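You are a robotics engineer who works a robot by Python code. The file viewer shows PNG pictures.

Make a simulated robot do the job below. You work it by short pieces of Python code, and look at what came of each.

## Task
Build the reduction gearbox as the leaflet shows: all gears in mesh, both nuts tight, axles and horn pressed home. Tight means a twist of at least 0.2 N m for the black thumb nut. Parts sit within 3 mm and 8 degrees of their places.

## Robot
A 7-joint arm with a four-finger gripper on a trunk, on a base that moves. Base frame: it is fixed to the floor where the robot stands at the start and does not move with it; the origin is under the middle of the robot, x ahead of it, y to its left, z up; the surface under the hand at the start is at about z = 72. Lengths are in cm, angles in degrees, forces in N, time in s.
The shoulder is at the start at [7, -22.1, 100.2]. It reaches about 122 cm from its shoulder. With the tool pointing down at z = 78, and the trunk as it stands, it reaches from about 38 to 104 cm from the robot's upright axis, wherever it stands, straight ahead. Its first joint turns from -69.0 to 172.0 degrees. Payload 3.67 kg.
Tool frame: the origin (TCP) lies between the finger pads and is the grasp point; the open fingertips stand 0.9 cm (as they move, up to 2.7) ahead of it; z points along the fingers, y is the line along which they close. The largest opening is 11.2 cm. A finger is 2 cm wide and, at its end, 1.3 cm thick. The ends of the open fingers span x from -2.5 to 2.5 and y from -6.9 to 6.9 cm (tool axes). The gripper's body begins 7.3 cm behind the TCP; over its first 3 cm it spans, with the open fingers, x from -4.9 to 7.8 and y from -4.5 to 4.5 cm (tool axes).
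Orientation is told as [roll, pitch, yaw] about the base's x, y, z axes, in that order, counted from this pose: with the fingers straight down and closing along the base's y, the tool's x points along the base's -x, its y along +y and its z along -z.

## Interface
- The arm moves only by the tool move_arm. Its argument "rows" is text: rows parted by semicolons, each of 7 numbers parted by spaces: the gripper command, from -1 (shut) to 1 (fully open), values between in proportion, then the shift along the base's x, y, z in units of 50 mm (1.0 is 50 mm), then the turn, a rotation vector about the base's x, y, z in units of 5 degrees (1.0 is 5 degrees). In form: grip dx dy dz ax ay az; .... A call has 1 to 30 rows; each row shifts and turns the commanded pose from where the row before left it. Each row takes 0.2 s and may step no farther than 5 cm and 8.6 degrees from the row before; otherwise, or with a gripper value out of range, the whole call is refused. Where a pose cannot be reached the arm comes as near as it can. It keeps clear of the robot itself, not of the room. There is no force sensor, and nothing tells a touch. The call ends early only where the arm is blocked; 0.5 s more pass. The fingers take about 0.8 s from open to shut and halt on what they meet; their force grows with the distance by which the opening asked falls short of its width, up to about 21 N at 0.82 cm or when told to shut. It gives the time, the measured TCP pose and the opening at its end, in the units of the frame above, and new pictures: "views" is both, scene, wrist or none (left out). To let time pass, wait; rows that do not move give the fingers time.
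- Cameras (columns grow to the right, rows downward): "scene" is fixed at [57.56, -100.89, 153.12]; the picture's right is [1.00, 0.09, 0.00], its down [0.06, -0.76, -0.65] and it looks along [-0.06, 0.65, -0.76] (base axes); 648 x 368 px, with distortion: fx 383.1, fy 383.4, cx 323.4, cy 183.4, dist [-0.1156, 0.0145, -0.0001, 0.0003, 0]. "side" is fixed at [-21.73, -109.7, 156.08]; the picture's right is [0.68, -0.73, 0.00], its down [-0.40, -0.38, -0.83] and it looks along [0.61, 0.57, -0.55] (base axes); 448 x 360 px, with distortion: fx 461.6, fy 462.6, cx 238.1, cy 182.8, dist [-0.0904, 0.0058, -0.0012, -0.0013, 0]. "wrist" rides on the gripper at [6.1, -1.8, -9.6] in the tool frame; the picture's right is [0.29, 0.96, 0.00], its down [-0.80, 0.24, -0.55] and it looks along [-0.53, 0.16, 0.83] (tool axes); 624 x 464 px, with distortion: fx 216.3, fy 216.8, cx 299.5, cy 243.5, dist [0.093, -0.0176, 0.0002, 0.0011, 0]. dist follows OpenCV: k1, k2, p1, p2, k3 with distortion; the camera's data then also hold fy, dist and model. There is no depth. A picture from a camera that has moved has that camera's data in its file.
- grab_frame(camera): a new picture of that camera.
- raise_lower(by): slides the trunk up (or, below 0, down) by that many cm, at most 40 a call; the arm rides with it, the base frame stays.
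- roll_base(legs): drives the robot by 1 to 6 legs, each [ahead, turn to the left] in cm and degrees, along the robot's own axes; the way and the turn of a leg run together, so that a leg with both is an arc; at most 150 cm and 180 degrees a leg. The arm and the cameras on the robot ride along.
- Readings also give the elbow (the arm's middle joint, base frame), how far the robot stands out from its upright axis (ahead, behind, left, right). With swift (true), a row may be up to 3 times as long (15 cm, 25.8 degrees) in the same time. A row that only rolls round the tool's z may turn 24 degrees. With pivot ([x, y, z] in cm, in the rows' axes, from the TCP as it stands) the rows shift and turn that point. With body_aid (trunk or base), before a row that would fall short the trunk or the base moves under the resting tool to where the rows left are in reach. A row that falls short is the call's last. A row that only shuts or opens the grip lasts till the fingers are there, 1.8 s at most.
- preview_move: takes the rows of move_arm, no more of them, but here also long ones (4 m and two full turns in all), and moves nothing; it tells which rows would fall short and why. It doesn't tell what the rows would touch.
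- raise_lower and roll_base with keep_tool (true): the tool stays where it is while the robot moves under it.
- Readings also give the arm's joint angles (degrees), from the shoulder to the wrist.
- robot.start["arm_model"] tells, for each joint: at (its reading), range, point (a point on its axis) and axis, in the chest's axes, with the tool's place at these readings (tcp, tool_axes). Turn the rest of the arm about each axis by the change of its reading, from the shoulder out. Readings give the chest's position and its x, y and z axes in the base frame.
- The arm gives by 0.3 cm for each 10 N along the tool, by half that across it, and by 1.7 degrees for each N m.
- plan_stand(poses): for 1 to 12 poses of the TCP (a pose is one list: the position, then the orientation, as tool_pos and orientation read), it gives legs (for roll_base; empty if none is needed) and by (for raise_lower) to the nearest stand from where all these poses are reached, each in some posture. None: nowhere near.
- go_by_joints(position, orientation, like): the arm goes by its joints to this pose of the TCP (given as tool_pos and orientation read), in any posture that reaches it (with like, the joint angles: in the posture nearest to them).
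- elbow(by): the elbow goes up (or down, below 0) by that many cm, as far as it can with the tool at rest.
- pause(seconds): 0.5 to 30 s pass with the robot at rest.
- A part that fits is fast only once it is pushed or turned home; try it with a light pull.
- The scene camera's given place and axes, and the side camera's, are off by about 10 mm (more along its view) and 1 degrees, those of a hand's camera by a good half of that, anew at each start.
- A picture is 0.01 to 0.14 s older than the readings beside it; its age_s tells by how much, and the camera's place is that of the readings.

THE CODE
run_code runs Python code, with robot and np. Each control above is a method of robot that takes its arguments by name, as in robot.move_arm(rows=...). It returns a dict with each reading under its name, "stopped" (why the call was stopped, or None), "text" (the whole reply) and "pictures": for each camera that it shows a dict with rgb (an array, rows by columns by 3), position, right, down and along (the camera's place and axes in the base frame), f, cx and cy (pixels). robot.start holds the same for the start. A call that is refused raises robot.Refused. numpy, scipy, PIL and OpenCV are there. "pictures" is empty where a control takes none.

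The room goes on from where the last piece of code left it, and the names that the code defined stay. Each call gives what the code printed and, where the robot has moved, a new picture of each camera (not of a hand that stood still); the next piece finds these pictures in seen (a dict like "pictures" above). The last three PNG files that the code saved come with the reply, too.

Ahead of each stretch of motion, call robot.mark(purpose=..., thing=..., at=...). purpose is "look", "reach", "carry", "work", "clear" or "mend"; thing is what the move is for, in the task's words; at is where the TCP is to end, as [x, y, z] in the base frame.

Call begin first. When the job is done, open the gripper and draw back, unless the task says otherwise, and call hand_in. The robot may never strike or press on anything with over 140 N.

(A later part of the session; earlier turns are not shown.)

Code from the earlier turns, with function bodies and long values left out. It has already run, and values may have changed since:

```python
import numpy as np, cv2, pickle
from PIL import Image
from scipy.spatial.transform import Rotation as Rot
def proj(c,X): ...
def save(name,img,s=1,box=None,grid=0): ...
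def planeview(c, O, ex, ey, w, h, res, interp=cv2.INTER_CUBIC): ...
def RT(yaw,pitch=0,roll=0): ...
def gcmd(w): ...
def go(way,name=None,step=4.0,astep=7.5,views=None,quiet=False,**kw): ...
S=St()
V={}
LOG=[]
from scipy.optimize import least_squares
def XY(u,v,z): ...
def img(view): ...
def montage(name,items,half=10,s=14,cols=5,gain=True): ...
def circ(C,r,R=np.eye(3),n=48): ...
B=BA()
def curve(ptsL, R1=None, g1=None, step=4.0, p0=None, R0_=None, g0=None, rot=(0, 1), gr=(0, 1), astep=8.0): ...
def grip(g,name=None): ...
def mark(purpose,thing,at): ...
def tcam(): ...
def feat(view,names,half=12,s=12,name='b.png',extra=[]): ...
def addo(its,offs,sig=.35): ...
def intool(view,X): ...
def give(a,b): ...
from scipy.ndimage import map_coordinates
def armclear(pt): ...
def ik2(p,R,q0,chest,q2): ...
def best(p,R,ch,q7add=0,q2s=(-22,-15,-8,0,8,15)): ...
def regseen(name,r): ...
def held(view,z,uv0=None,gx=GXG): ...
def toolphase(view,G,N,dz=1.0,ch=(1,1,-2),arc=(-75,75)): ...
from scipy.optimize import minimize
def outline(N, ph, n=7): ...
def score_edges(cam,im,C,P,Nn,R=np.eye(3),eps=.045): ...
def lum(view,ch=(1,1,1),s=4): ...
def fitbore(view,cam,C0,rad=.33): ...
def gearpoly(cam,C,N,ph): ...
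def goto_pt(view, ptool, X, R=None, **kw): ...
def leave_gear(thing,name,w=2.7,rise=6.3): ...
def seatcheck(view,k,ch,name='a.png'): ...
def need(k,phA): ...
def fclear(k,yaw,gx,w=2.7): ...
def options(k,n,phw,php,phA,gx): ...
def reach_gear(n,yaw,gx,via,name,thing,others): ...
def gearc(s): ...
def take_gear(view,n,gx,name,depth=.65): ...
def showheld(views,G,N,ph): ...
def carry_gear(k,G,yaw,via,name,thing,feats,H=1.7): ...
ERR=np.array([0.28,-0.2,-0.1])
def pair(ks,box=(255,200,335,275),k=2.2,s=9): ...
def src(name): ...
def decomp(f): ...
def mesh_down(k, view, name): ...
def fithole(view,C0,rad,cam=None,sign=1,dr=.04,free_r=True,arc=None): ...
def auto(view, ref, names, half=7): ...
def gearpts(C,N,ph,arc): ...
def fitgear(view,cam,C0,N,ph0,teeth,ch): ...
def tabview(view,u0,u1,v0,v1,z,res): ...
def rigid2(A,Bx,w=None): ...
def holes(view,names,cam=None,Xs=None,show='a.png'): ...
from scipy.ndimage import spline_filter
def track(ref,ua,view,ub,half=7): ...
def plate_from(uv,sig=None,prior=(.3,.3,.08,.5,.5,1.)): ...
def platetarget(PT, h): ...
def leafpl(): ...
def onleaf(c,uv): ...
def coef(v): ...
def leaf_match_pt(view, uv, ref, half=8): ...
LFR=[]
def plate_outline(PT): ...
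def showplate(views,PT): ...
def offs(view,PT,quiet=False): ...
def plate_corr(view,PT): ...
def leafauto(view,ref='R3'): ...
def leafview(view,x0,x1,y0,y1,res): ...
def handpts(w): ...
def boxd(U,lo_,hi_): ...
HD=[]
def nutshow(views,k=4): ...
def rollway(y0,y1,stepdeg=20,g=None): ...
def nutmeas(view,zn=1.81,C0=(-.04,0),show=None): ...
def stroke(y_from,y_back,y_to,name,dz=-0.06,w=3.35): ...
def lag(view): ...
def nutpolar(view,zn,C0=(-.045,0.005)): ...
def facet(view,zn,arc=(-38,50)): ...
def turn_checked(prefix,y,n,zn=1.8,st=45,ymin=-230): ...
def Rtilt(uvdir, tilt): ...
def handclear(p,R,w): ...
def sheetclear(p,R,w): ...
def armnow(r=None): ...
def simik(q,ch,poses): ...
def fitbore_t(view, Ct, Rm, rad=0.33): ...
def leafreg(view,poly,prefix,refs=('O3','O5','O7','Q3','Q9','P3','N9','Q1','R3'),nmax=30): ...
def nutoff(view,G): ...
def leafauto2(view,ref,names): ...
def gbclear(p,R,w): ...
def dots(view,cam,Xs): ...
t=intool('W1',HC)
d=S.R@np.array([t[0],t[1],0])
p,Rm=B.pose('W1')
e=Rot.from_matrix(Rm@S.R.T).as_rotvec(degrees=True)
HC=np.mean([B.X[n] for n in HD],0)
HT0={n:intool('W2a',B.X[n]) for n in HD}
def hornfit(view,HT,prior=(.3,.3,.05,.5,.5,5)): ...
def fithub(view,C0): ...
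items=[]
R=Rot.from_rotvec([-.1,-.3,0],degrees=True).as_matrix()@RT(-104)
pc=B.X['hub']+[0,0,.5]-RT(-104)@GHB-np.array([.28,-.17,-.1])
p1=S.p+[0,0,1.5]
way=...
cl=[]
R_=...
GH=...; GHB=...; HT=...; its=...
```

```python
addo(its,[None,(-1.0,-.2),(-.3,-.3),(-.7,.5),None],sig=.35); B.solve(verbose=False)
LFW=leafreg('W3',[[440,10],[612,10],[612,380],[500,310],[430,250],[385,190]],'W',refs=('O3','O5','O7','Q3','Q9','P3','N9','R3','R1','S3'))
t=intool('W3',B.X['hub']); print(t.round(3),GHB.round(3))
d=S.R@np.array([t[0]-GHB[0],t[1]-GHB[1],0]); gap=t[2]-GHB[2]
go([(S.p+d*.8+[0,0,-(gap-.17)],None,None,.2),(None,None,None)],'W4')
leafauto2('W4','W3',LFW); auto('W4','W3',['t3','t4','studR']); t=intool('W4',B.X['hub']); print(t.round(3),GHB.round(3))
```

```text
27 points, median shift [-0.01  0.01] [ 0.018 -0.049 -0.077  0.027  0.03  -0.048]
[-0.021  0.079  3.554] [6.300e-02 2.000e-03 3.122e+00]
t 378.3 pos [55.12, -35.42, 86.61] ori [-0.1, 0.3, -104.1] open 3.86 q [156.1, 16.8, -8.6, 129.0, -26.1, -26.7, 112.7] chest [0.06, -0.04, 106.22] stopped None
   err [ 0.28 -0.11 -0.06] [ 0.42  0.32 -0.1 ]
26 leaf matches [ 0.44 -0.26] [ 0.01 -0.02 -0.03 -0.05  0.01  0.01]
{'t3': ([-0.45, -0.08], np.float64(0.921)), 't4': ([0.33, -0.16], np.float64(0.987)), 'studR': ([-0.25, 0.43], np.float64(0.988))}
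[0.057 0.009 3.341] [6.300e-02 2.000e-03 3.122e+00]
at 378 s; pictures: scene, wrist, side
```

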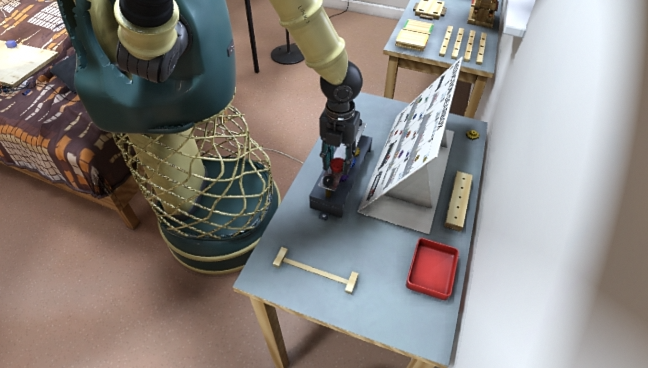

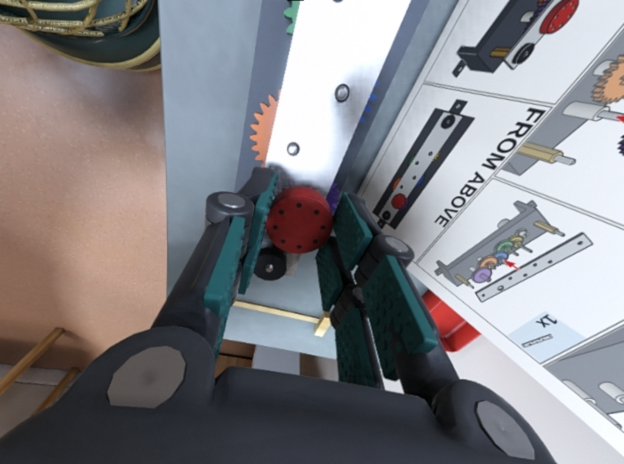

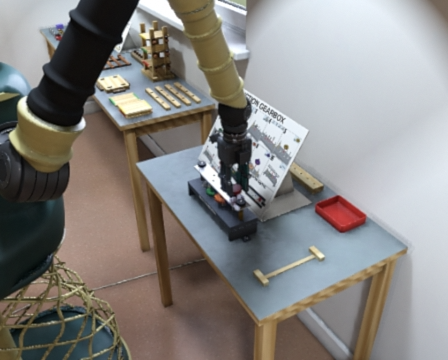

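```python
def hstate(view,ref='W4'):
    global HT
    leafauto2(view,'W3',LFW); auto(view,ref,['t3','t4','studR'])
    HT=hornfit(view,HT,prior=(.2,.2,.2,1.5,1.5,3)); G_=np.mean(list(HT.values()),0); p,Rm=B.pose(view); top=p+Rm@G_
    g=give(view,'W4'); print('>>',view,'horn top z %.2f'%top[2],'depth on hub %.2f'%(B.X['hub'][2]-(top[2]-1.4)),'offset',(top-B.X['hub'])[:2].round(2),'give',g); return top,g
last='W4'
for i,dz in enumerate([.5,.35,.35]):
    nm='W5_%d'%i; go([(S.p+[0,0,-dz],None,None,.17)],nm,quiet=True); top,g=hstate(nm,last); last=nm
    if g[2]>.2: break
```

```text
25 leaf matches [-0.04 -0.31] [-0.01 -0.01  0.02 -0.05 -0.    0.02]
{'t3': ([-0.59, -0.05], np.float64(0.912)), 't4': ([0.29, -0.12], np.float64(0.983)), 'studR': ([-0.25, 0.23], np.float64(0.985))}
W5_0 8 dots, shift [-0.002  0.003 -0.001 -0.239  0.108 -0.096] centre [0.061 0.005 1.721] res 0.9
>> W5_0 horn top z 84.30 depth on hub 0.31 offset [ 0.06 -0.01] give [ 0.06 -0.01 -0.03]
25 leaf matches [0.34 0.15] [-0.01  0.   -0.01 -0.03  0.01  0.01]
{'t3': ([-0.45, -0.33], np.float64(0.878)), 't4': ([0.41, -0.02], np.float64(0.983)), 'studR': ([-0.09, 0.29], np.float64(0.968))}
W5_1 8 dots, shift [ 0.002 -0.001 -0.003  0.019 -0.03   0.014] centre [0.063 0.003 1.718] res 0.9
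>> W5_1 horn top z 83.92 depth on hub 0.69 offset [0.05 0.03] give [ 0.05  0.03 -0.07]
24 leaf matches [ 1.45 -0.64] [-0.03 -0.04 -0.02 -0.06  0.02  0.01]
{'t4': ([0.47, -0.06], np.float64(0.98)), 'studR': ([0.09, 0.48], np.float64(0.993))}
W5_2 8 dots, shift [-0.004  0.     0.006 -0.007 -0.05  -0.022] centre [0.058 0.003 1.724] res 0.8
>> W5_2 horn top z 83.64 depth on hub 0.97 offset [0.06 0.01] give [0.06 0.01 0.01]
at 381 s; pictures: scene, wrist, side
```

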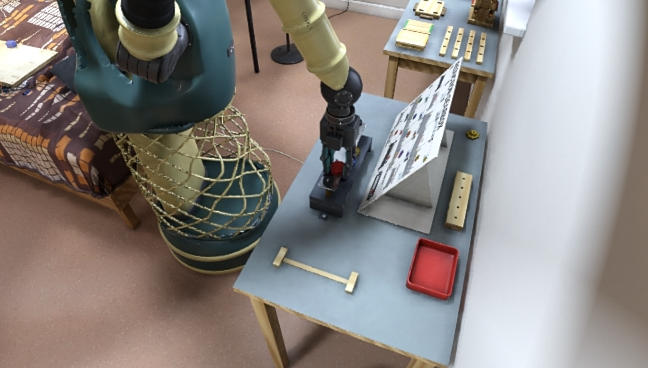

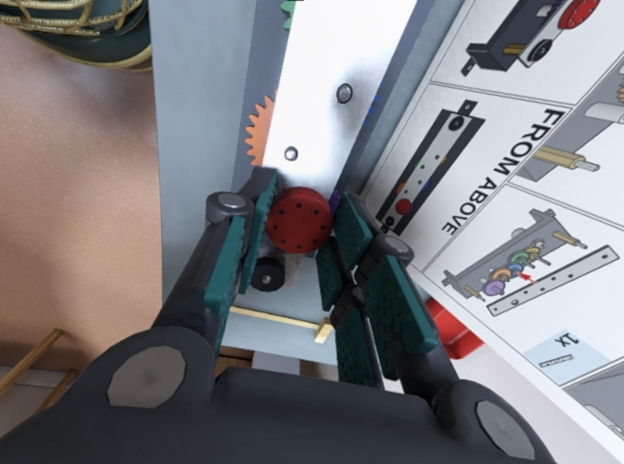

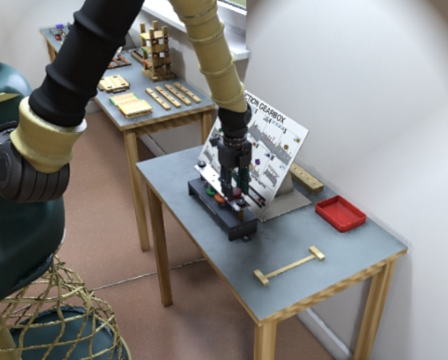

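```python
mark('work','red horn',S.p+[.3,-.1,-.35])
for i,dz in enumerate([.3,.3,.25]):
    nm='W6_%d'%i; go([(S.p+[0,0,-dz],None,None,.15),(None,None,None)],nm,quiet=True); top,g=hstate(nm,last); last=nm
    if np.mean(list(HT.values()),0)[2]<1.6: break
```

```text
24 leaf matches [ 0.91 -0.19] [-0.01 -0.02 -0.03 -0.06  0.02  0.01]
{'t4': ([0.41, -0.09], np.float64(0.992)), 'studR': ([0.05, 0.48], np.float64(0.991))}
W6_0 8 dots, shift [ 0.001 -0.     0.     0.072  0.053 -0.007] centre [0.059 0.003 1.724] res 1.0
>> W6_0 horn top z 83.57 depth on hub 1.03 offset [ 0.04 -0.01] give [ 0.04 -0.    0.25]
24 leaf matches [-1.29 -0.82] [ 0.05 -0.03  0.05 -0.01 -0.03 -0.01]
{'t4': ([0.19, -0.22], np.float64(0.994)), 'studR': ([0.01, -0.09], np.float64(0.966))}
W6_1 8 dots, shift [ 0.002  0.    -0.007  0.013 -0.05   0.03 ] centre [0.061 0.003 1.718] res 0.9
>> W6_1 horn top z 83.56 depth on hub 1.05 offset [0.04 0.03] give [0.04 0.04 0.53]
24 leaf matches [-0.53 -0.75] [ 0.02 -0.03  0.03  0.01 -0.02 -0.02]
{'t4': ([0.17, -0.09], np.float64(0.995)), 'studR': ([0.01, -0.01], np.float64(0.996))}
W6_2 8 dots, shift [ 0.001 -0.    -0.001 -0.014  0.037  0.002] centre [0.062 0.003 1.716] res 1.0
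>> W6_2 horn top z 83.55 depth on hub 1.06 offset [0.05 0.02] give [0.05 0.03 0.76]
at 384 s; pictures: scene, wrist, side
```

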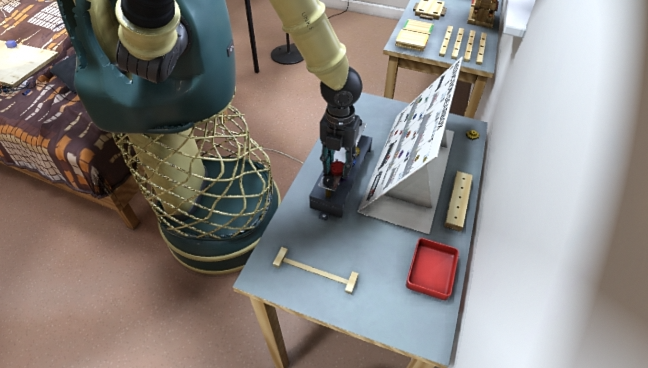

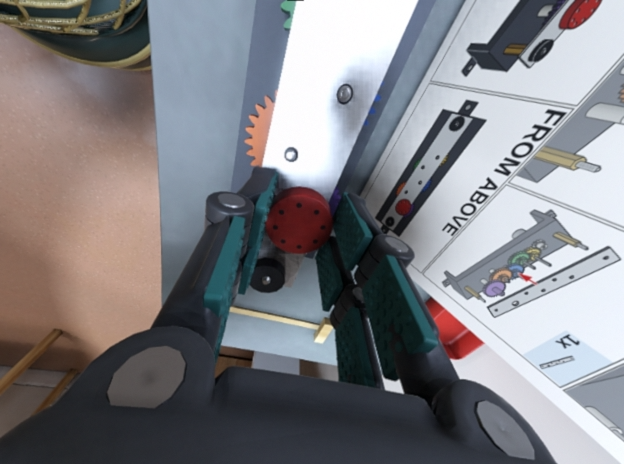

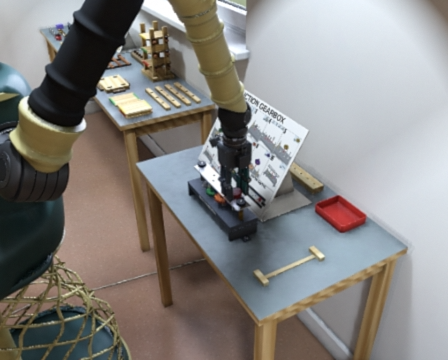

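```python
for i,dz in enumerate([.25,.25]):
    nm='W7_%d'%i; go([(S.p+[0,0,-dz],None,None,.13),(None,None,None)],nm,quiet=True); top,g=hstate(nm,last); last=nm
    if np.mean(list(HT.values()),0)[2]<1.6: break
```

```text
24 leaf matches [-0.49 -0.06] [ 0.01 -0.    0.02  0.01  0.    0.  ]
{'t4': ([0.17, -0.21], np.float64(0.995)), 'studR': ([-0.08, -0.1], np.float64(0.997))}
W7_0 8 dots, shift [-0.002 -0.001 -0.    -0.218 -0.036 -0.034] centre [0.06  0.002 1.716] res 1.0
>> W7_0 horn top z 83.54 depth on hub 1.07 offset [0.05 0.03] give [0.05 0.04 1.01]
23 leaf matches [-0.02  0.54] [ 0.03  0.02 -0.05  0.01  0.02  0.  ]
{'t4': ([0.23, -0.11], np.float64(0.991)), 'studR': ([-0.12, 0.07], np.float64(0.954))}
W7_1 4 dots, shift [-0.061  0.022 -0.3   -0.781 -0.259 -1.553] centre [-1.000e-03  2.400e-02  1.416e+00] res 0.4
>> W7_1 horn top z 83.47 depth on hub 1.13 offset [0.08 0.  ] give [0.09 0.07 0.89]
at 385 s; pictures: scene, wrist, side
```

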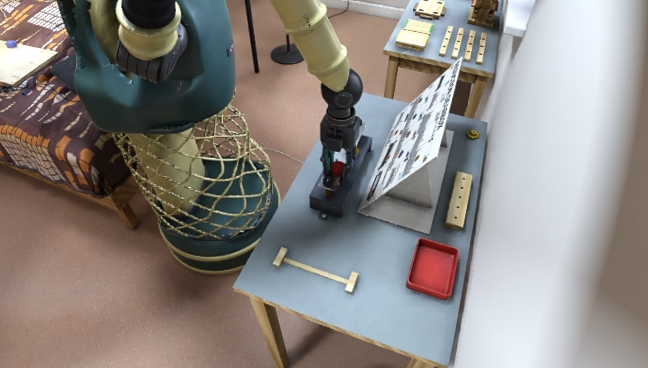

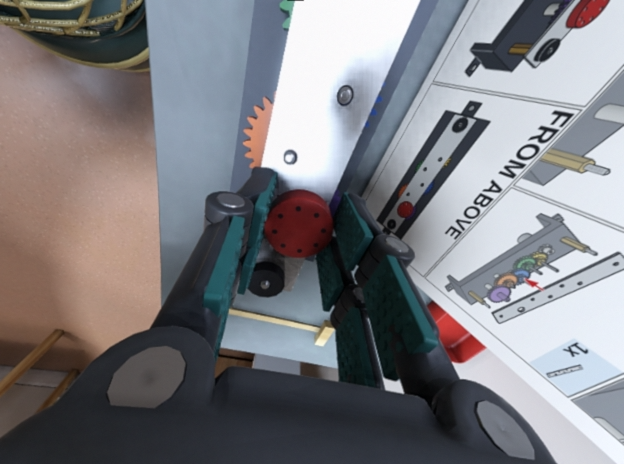

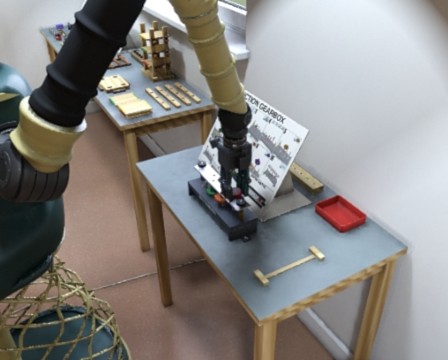

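```python
for _ in range(2): HT=hornfit('W7_1',HT,prior=(.3,.3,.3,2,2,4))
top,g=hstate('W7_1','W7_0')
pair(['W7_0','W7_1'],box=(255,175,355,300),s=6.5,k=1.8)
```

```text
W7_1 8 dots, shift [ 0.037 -0.018 -0.082  1.143  0.077  0.248] centre [0.037 0.006 1.334] res 0.8
W7_1 8 dots, shift [ 0.001 -0.    -0.002  0.063  0.015  0.015] centre [0.038 0.005 1.331] res 0.8
23 leaf matches [-0.01  0.  ] [ 0.03  0.01 -0.05  0.01 -0.    0.02]
{'t4': ([0.17, -0.03], np.float64(0.991)), 'studR': ([-0.11, 0.06], np.float64(0.954))}
W7_1 8 dots, shift [ 0.    -0.    -0.     0.003  0.001  0.001] centre [0.038 0.005 1.331] res 0.8
>> W7_1 horn top z 83.56 depth on hub 1.05 offset [0.07 0.04] give [0.09 0.07 0.89]
at 385 s; pictures: a.png
```

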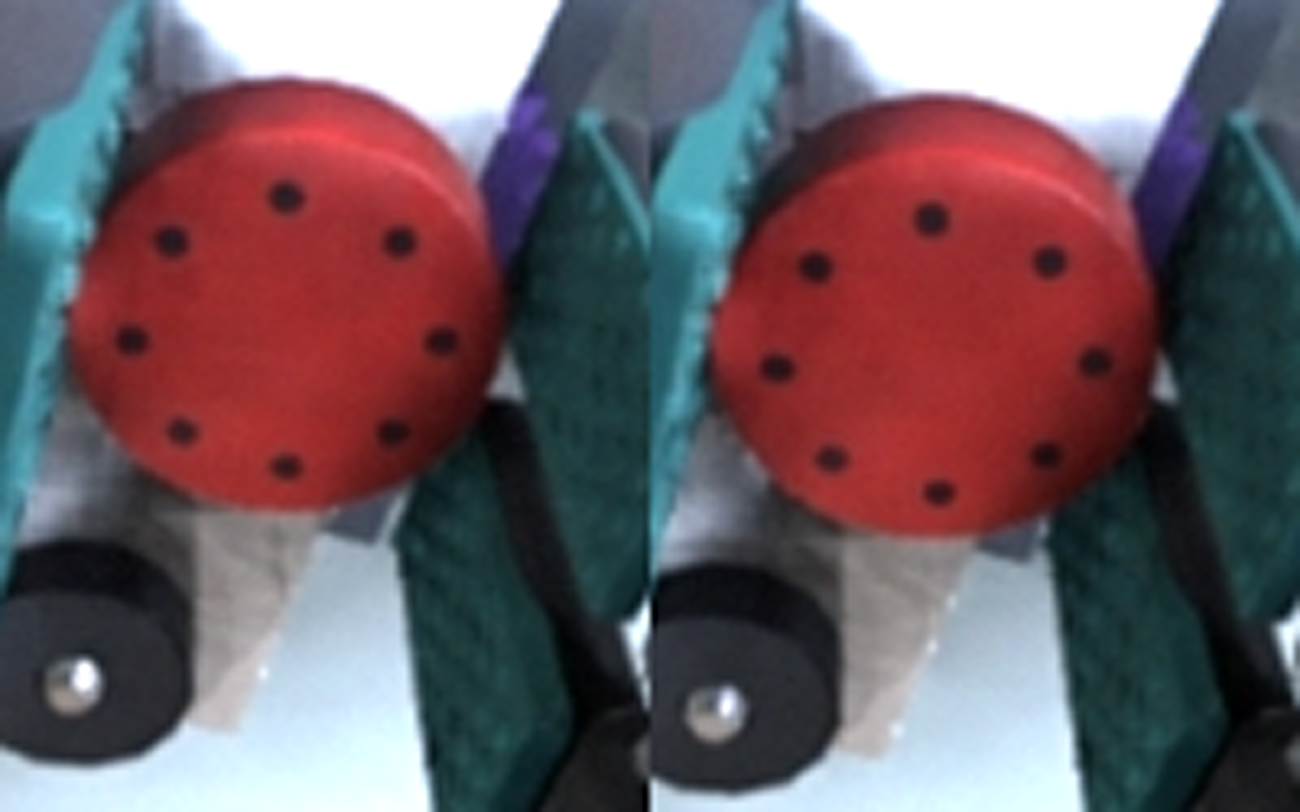

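```python
zc0=S.p[2]+0.89
go([(S.p+[0,0,.89],None,None,.45),(S.p+[0,0,.89+.42],None,None,.21),(None,None,None)],'W8',quiet=True); top,g=hstate('W8','W7_1')
def purple_show(views):
    items=[]
    for v in views:
        c=B.cam(v); C=np.array([*B.X['hub'][:2],80.97]); items.append((v,v,proj(c,C+XY(2.2,1.3,0))[0],[proj(c,circ(C,2.9)),proj(c,circ(C+[0,0,.6],2.9))]))
    montage('a.png',items,half=24,s=9.5,cols=3)
purple_show(['W5_2','W7_1','W8'])
```

```text
24 leaf matches [0.22 0.4 ] [-0.01  0.01 -0.02  0.01  0.01  0.01]
{'t4': ([0.19, -0.12], np.float64(0.992)), 'studR': ([-0.02, 0.14], np.float64(0.97))}
W8 8 dots, shift [ 0.001 -0.    -0.009  0.026  0.085 -0.063] centre [0.039 0.005 1.322] res 0.8
>> W8 horn top z 83.93 depth on hub 0.68 offset [0.04 0.01] give [ 0.05  0.03 -0.06]
at 386 s; pictures: scene, wrist, side, a.png
```

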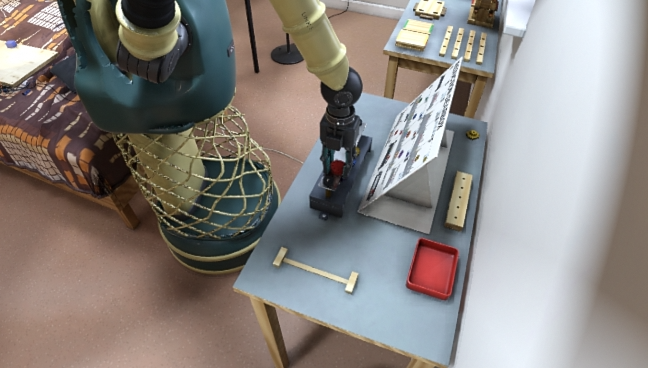

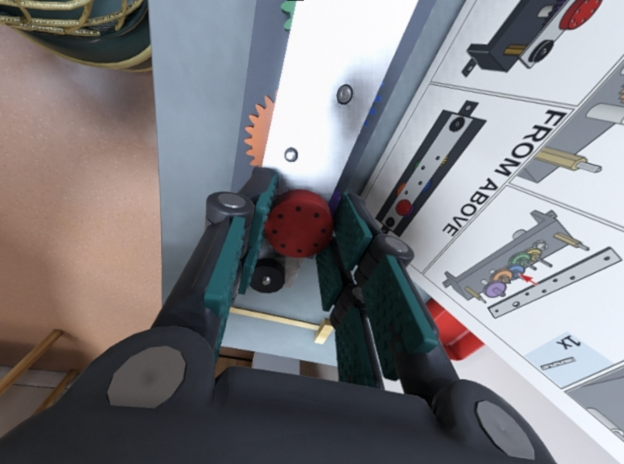

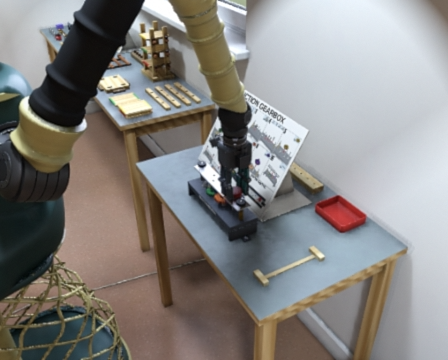

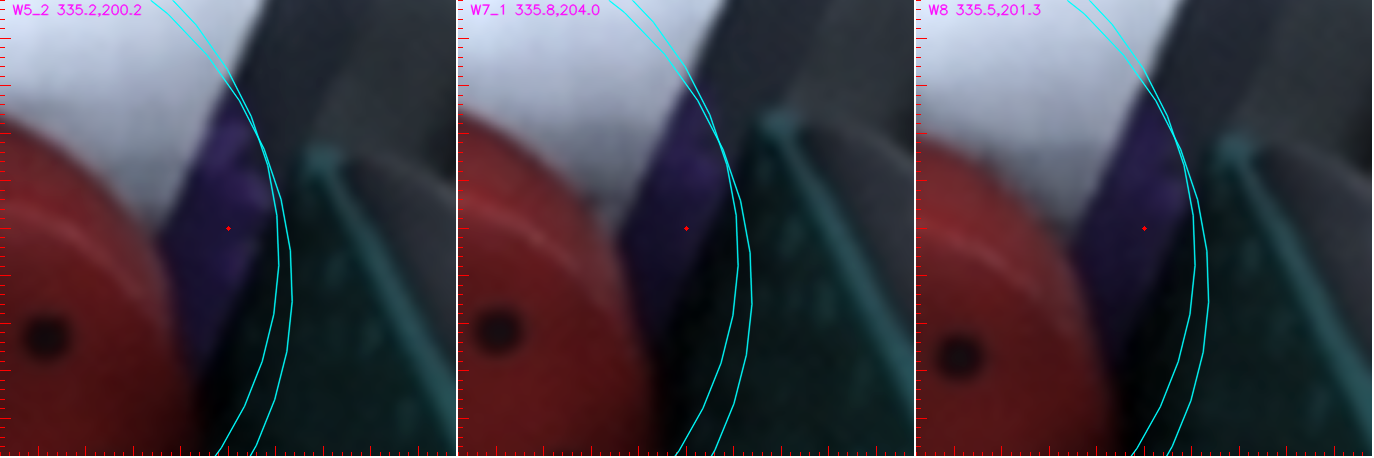

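```python
go([(S.p+[0,0,.6],None,None,.15),(None,None,None)],'W9',quiet=True); top,g=hstate('W9','W8')
purple_show(['W5_2','W8','W9'])
```

```text
25 leaf matches [-0.38  0.33] [0.01 0.02 0.   0.01 0.01 0.01]
{'t4': ([0.07, -0.03], np.float64(0.973)), 'studR': ([-0.19, 0.07], np.float64(0.994))}
W9 8 dots, shift [-0.003  0.001  0.004  0.038 -0.107  0.016] centre [0.036 0.006 1.326] res 0.7
>> W9 horn top z 84.58 depth on hub 0.03 offset [0.07 0.  ] give [ 0.08  0.03 -0.01]
at 387 s; pictures: scene, wrist, side, a.png
```

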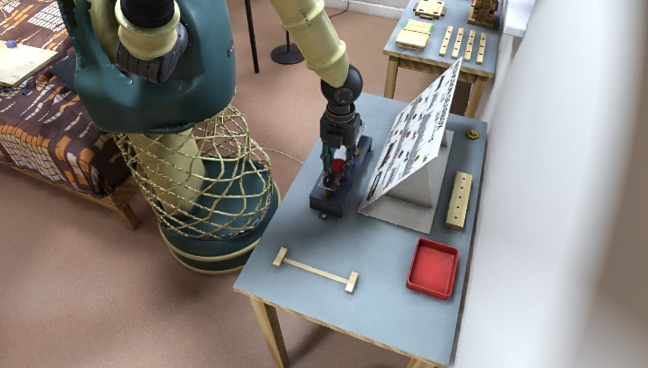

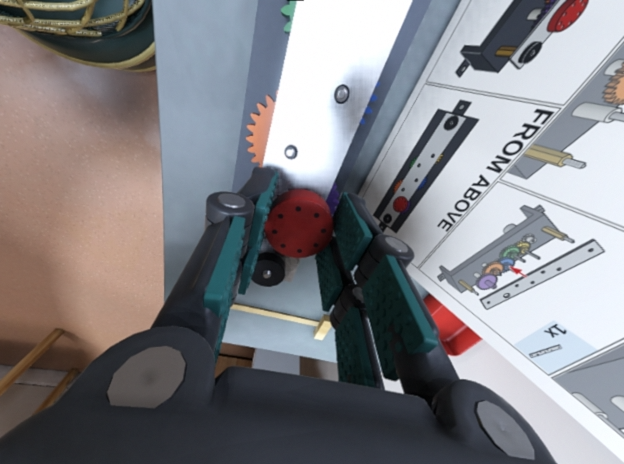

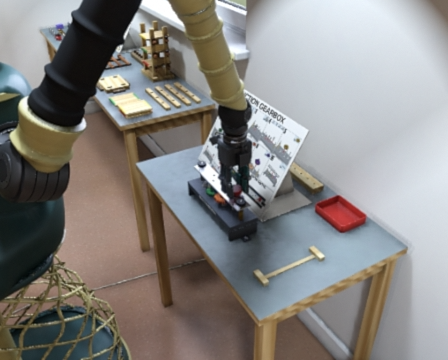

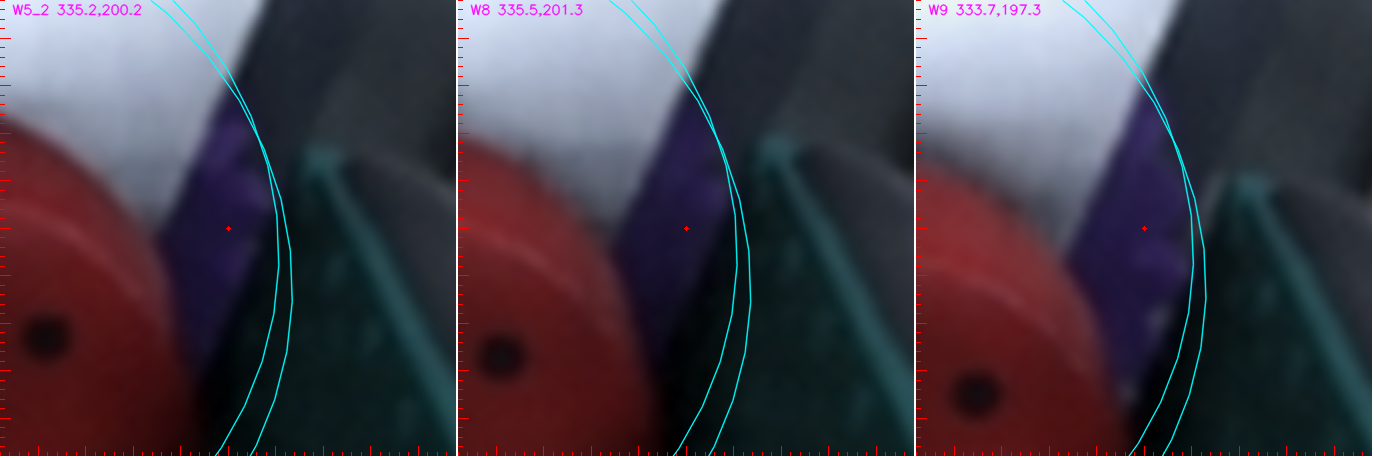

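```python
for i,(p_,R_,g_,r_) in enumerate(LOG):
    e_=np.array(r_['tool_pos'])-p_
    near=[abs(np.array(LOG[j][3]['tool_pos'])[2]-LOG[j][0][2]) for j in range(max(i-1,0),min(i+2,len(LOG)))]
    if max(near)>0.38 and r_['time']<130: print(i,r_['time'],'cmd z %.2f'%p_[2],'act',r_['tool_pos'],'give %.2f'%e_[2],'open',r_['opening'])
```

```text
10 18.4 cmd z 83.64 act [55.62, -33.6, 83.51] give -0.13 open 0.6
11 19.4 cmd z 82.44 act [55.65, -33.65, 82.92] give 0.48 open 0.6
12 20.1 cmd z 81.94 act [55.62, -33.64, 82.38] give 0.44 open 0.6
13 21.6 cmd z 85.64 act [55.78, -33.36, 85.43] give -0.21 open 1.59
14 22.8 cmd z 84.65 act [56.09, -34.1, 84.91] give 0.26 open 0.01
15 23.4 cmd z 83.95 act [56.1, -34.08, 84.88] give 0.93 open 0.01
16 24.4 cmd z 86.24 act [55.83, -33.4, 86.3] give 0.06 open 1.83
21 36.8 cmd z 82.11 act [55.0, -29.84, 82.44] give 0.33 open 0.62
22 37.4 cmd z 82.91 act [55.0, -29.86, 82.45] give -0.46 open 0.62
23 38.6 cmd z 86.01 act [55.07, -29.93, 86.0] give -0.01 open 1.68
34 62.5 cmd z 85.07 act [56.67, -24.02, 85.01] give -0.06 open 0.58
35 64.5 cmd z 82.31 act [56.67, -23.92, 82.73] give 0.42 open 0.58
36 65.0 cmd z 82.96 act [56.67, -23.94, 82.75] give -0.21 open 0.58
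at 387 s; pictures: none, as the robot has not moved
```

```python
tiles=[]
for v in ['W4','W5_2','W6_2','W7_0','W7_1','W8','W9']:
    c=B.cam(v); a_=img(v).astype(float); c['rgb']=np.clip(a_[:,:,2]-a_[:,:,1],0,255).astype(np.float32)
    O_=np.array([*B.X['hub'][:2],80.97])+XY(1.0,3.6,0)
    im=planeview(c,O_,XY(1,0,0),XY(0,-1,0),2.4,4.6,80)
    c['rgb']=img(v); im2=planeview(c,O_,XY(1,0,0),XY(0,-1,0),2.4,4.6,80)
    im=np.clip(im/np.percentile(im,99.5)*255,0,255).astype(np.uint8); im=np.dstack([im]*3); im2=(255*np.clip(im2/90.,0,1)**.8).astype(np.uint8)
    T_=np.ascontiguousarray(np.vstack([im,im2]))
    for yy in range(0,T_.shape[0],40): cv2.line(T_,(170,yy),(191,yy),(255,255,0),1)
    cv2.putText(T_,v,(5,15),0,.5,(255,0,0),1); tiles.append(T_)
Image.fromarray(np.hstack(tiles)).save('a.png')
```

```text
at 387 s; pictures: a.png
```

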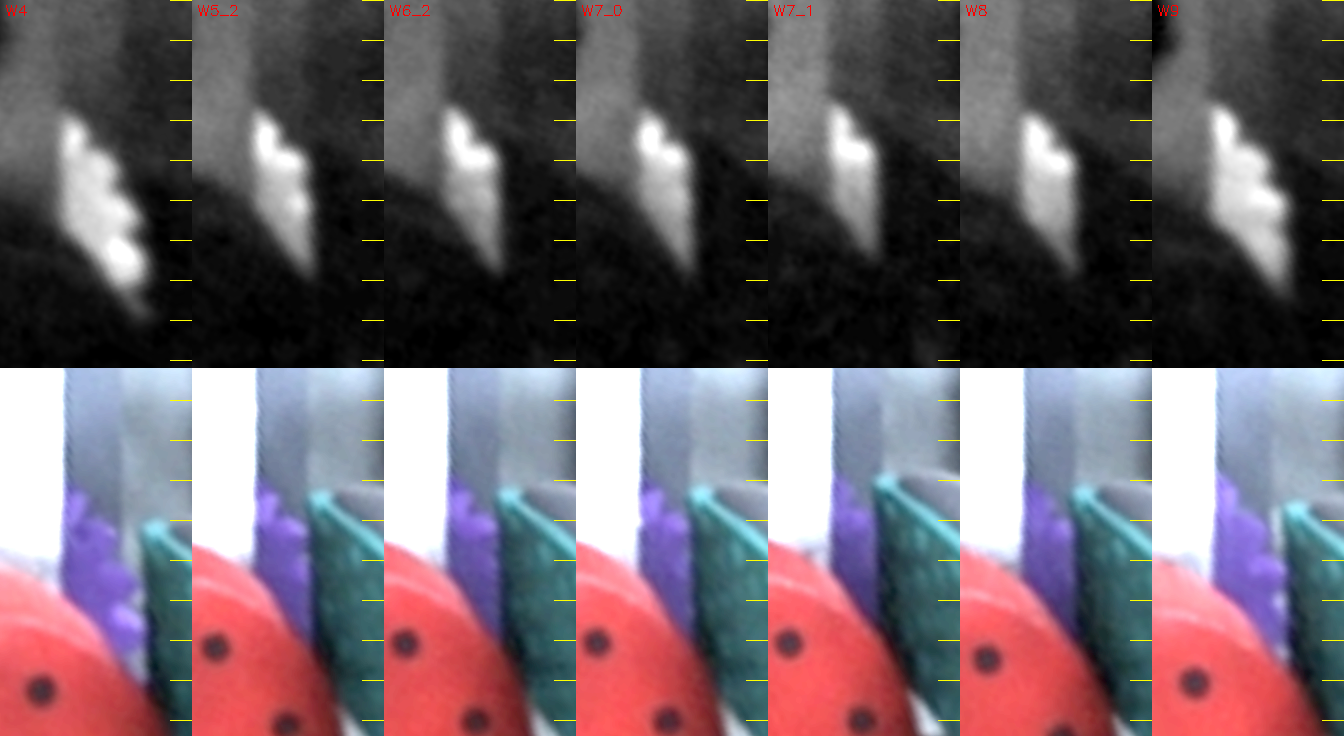

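```python
mark('mend','red horn',S.p+[.3,-.1,-1.1])
go([(S.p+[-.03,0,-.35],None,None,.18),(None,None,None)],'X0',quiet=True); top,g=hstate('X0','W9')
if g[2]<.15:
    go([(S.p+[0,0,-(top[2]-83.55)-.85],None,None,.2),(None,None,None),(None,None,None)],'X1',quiet=True); top,g=hstate('X1','X0')
```

```text
24 leaf matches [0.99 1.26] [-0.06  0.05 -0.03  0.03  0.03  0.02]
{'t4': ([0.13, 0.08], np.float64(0.981)), 'studR': ([-0.05, 0.13], np.float64(0.982))}
X0 8 dots, shift [ 0.001 -0.001  0.001 -0.052  0.034 -0.029] centre [0.037 0.005 1.327] res 0.9
>> X0 horn top z 84.18 depth on hub 0.43 offset [-0.03 -0.05] give [ 0.   -0.02 -0.06]
24 leaf matches [-1.02  0.06] [ 0.06  0.   -0.01  0.01 -0.01  0.  ]
{'t4': ([0.07, -0.23], np.float64(0.98)), 'studR': ([-0.15, -0.08], np.float64(0.975))}
X1 8 dots, shift [ 0.005 -0.002 -0.009  0.035  0.105 -0.032] centre [0.042 0.003 1.318] res 0.9
>> X1 horn top z 83.57 depth on hub 1.04 offset [0.05 0.06] give [0.09 0.08 0.8 ]
at 390 s; pictures: scene, wrist, side
```

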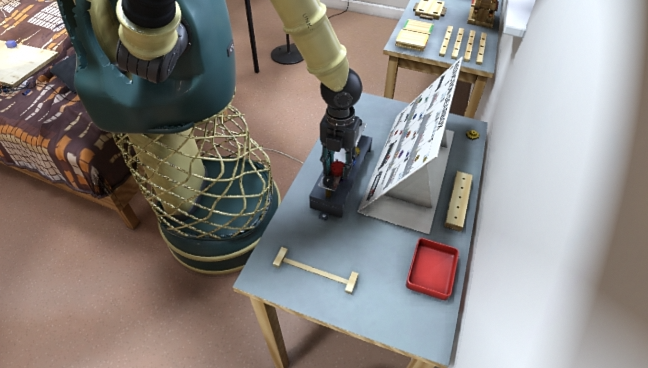

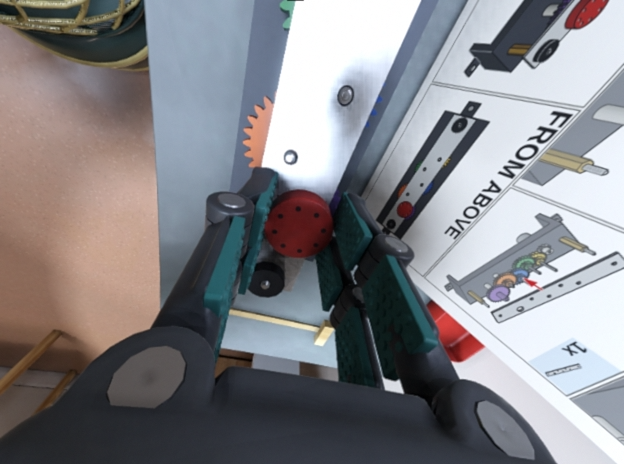

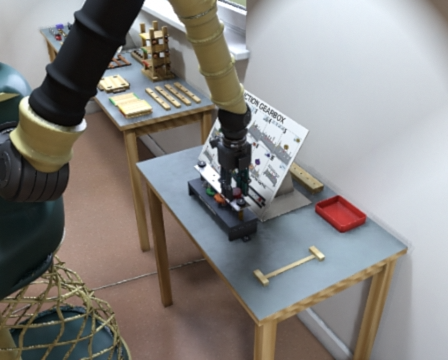

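```python
mark('work','red horn',S.p+[.3,-.1,.9])
import io,contextlib
def hq(view,ref):
    with contextlib.redirect_stdout(io.StringIO()): top,g=hstate(view,ref)
    print(view,'cmd %.2f'%V[view]['cp'][2],'horn top %.3f'%top[2],'give',g,'reading',V[view]['p']); return top,g
go([(S.p+[-.03,-.02,.85],None,None,.45),(S.p+[-.03,-.02,.85+.42],None,None,.21),(None,None,None)],'X2',quiet=True); top,g0=hq('X2','X1'); last='X2'; names=['X1','X2']
for i in range(5):
    nm='X3_%d'%i; go([(S.p+[0,0,.1],None,None,.1),(None,None,None)],nm,quiet=True); top,g=hq(nm,last); last=nm; names.append(nm)
    if g[2]<-0.15 or top[2]>84.42: break
def purple_strip(views):
    tiles=[]
    for v in views:
        c=B.cam(v); a_=img(v).astype(float); c['rgb']=np.clip(a_[:,:,2]-a_[:,:,1],0,255).astype(np.float32)
        O_=np.array([*B.X['hub'][:2],80.97])+XY(1.0,3.6,0)
        im=planeview(c,O_,XY(1,0,0),XY(0,-1,0),2.4,4.6,80)
        c['rgb']=img(v); im2=planeview(c,O_,XY(1,0,0),XY(0,-1,0),2.4,4.6,80)
        im=np.clip(im/np.percentile(im,99.5)*255,0,255).astype(np.uint8); im=np.dstack([im]*3); im2=(255*np.clip(im2/90.,0,1)**.8).astype(np.uint8)
        T_=np.ascontiguousarray(np.vstack([im,im2]))
        for yy in range(0,T_.shape[0],40): cv2.line(T_,(170,yy),(191,yy),(255,255,0),1)
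        cv2.putText(T_,v,(5,15),0,.5,(255,0,0),1); tiles.append(T_)
    Image.fromarray(np.hstack(tiles)).save('a.png')
purple_strip(['X0']+names)
```

```text
X2 cmd 85.47 horn top 84.023 give [0.09 0.04 0.  ] reading [ 55.08 -35.37  85.32]
X3_0 cmd 85.57 horn top 84.091 give [ 0.1   0.04 -0.03] reading [ 55.08 -35.37  85.37]
X3_1 cmd 85.67 horn top 84.184 give [ 0.07  0.04 -0.04] reading [ 55.11 -35.45  85.4 ]
X3_2 cmd 85.77 horn top 84.182 give [ 0.07  0.04 -0.14] reading [ 55.12 -35.45  85.4 ]
X3_3 cmd 85.87 horn top 84.506 give [0.08 0.   0.09] reading [ 55.14 -35.43  85.82]
at 394 s; pictures: scene, wrist, side, a.png
```

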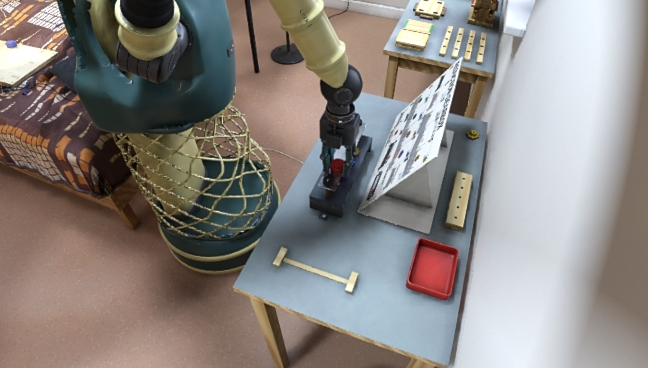

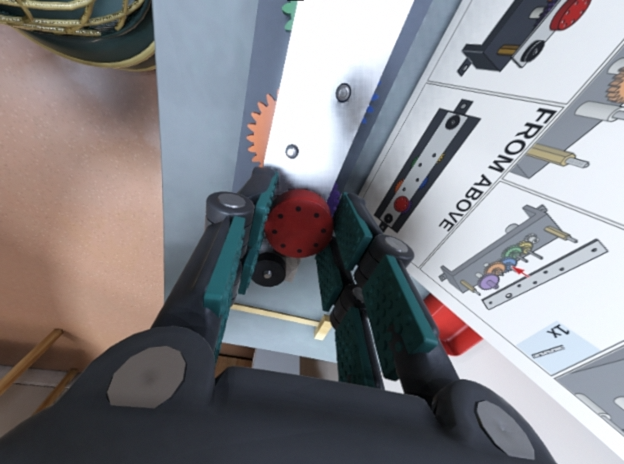

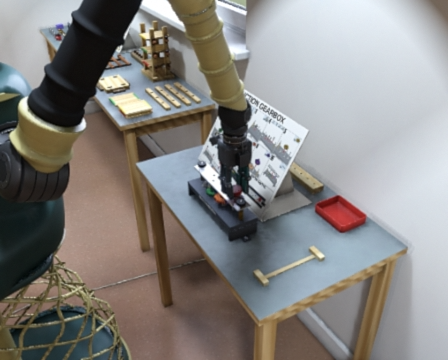

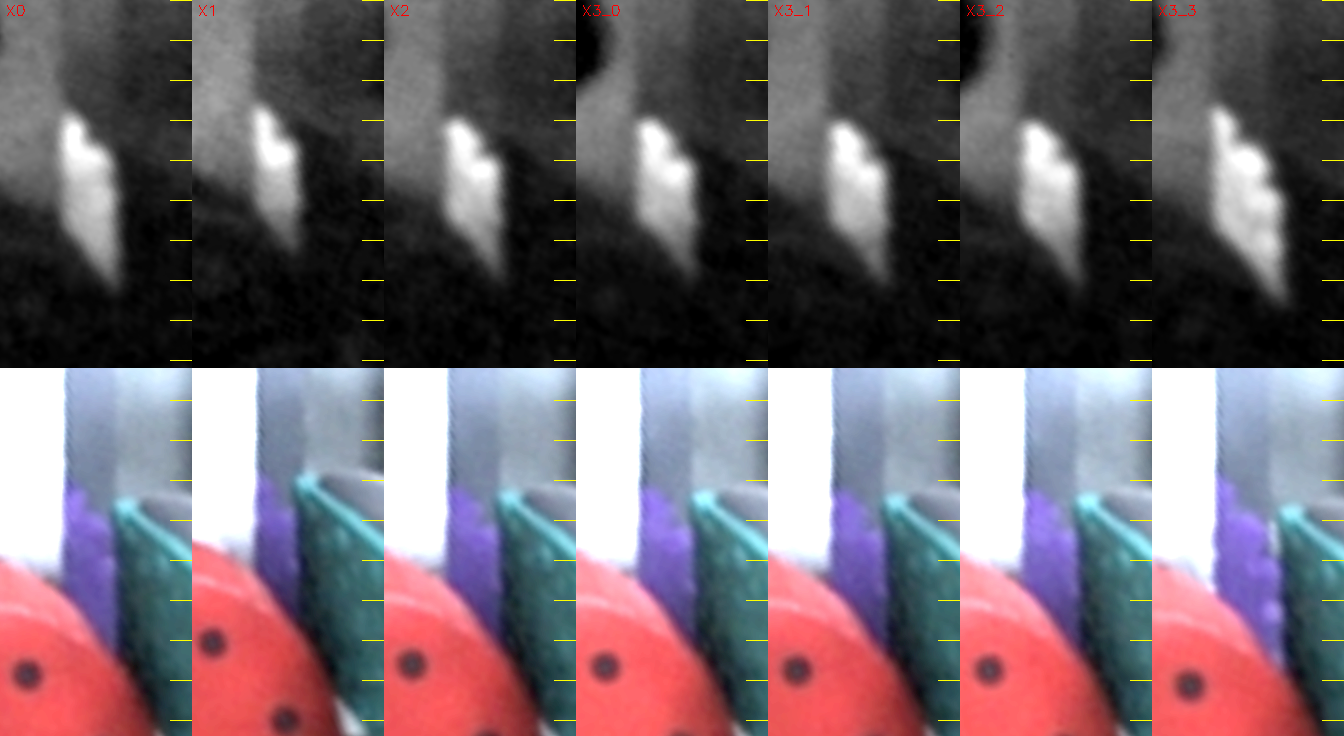

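```python
mark('mend','red horn',S.p+[.3,-.1,-1.0])
go([(S.p+[0,0,-.4],None,None,.2),(None,None,None)],'X4',quiet=True); top,g=hq('X4','X3_3')
if g[2]<.2:
    go([(S.p+[0,0,-(top[2]-83.55)-.88+max(g[2],0)],None,None,.2),(None,None,None),(None,None,None)],'X5',quiet=True); top,g=hq('X5','X4')
    print(np.mean(list(HT.values()),0))
    purple_strip(['X1','X3_2','X4','X5'])
```

```text
X4 cmd 85.47 horn top 84.037 give [0.11 0.04 0.  ] reading [ 55.15 -35.34  85.35]
X5 cmd 84.10 horn top 83.557 give [0.11 0.07 0.89] reading [ 55.11 -35.29  84.86]
[0.0371189  0.00472125 1.32625169]
at 396 s; pictures: scene, wrist, side, a.png
```

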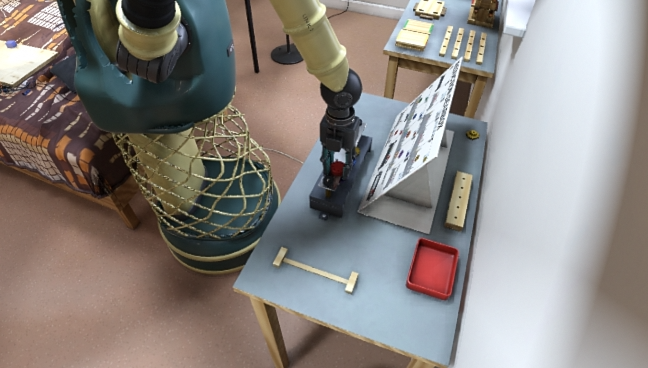

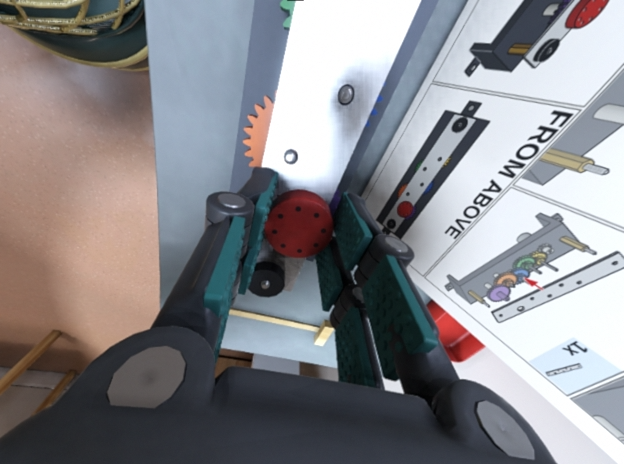

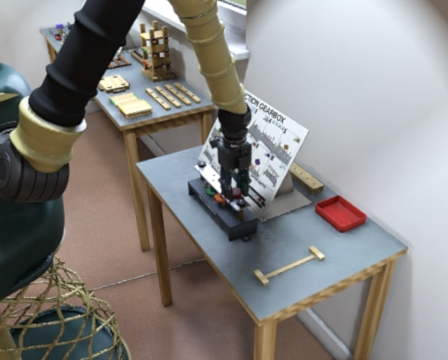

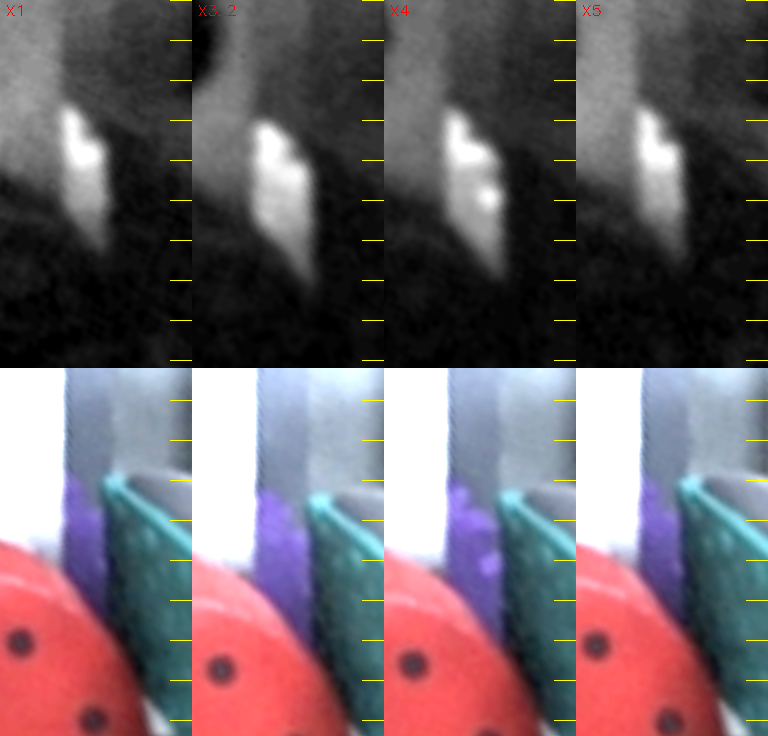

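```python
end=XY(50,-14,93); mark('clear','red horn',end)
go([(S.p+[-.05,-.03,.8],None,None,.4),(None,None,None),(None,None,gcmd(4.7)),(None,None,None)],'X6',quiet=True); top,g=hq('X6','X5')
p1=S.p+[0,0,3.2]
way=[(p1,None,None,1.6)]+curve([XY(59,-17.5,91.5),end],p0=p1,R1=RT(-30),g1=1.0,step=2.5,rot=(0.0,1),gr=(0.2,1),astep=8.2)
R_=S.R; cl=[]; g_=S.g
for w in way:
    R_=R_ if w[1] is None else w[1]; g_=g_ if w[2] is None else w[2]; cl.append(float(min(gbclear(w[0]+ERR,R_,(g_+1)*5.6))))
print(cl)
go(way,'Y1')
save('a.png',img('Y1'),s=2.3)
```

```text
X6 cmd 84.90 horn top 83.565 give [0.01 0.02 0.02] reading [ 54.91 -35.46  84.71]
[2.2, 3.4, 4.6, 5.8, 6.9, 7.5, 7.8, 8.0, 8.3, 8.9, 9.8]
t 401.3 pos [44.56, -27.47, 92.74] ori [-0.1, 0.0, -29.9] open 11.16 q [169.6, 32.1, 6.0, 142.9, -53.2, -42.4, 75.1] chest [-0.0, -0.03, 106.1] stopped None
   err [ 0.36 -0.23 -0.26] [-0.09  0.05  0.1 ]
at 401 s; pictures: scene, wrist, side, a.png
```

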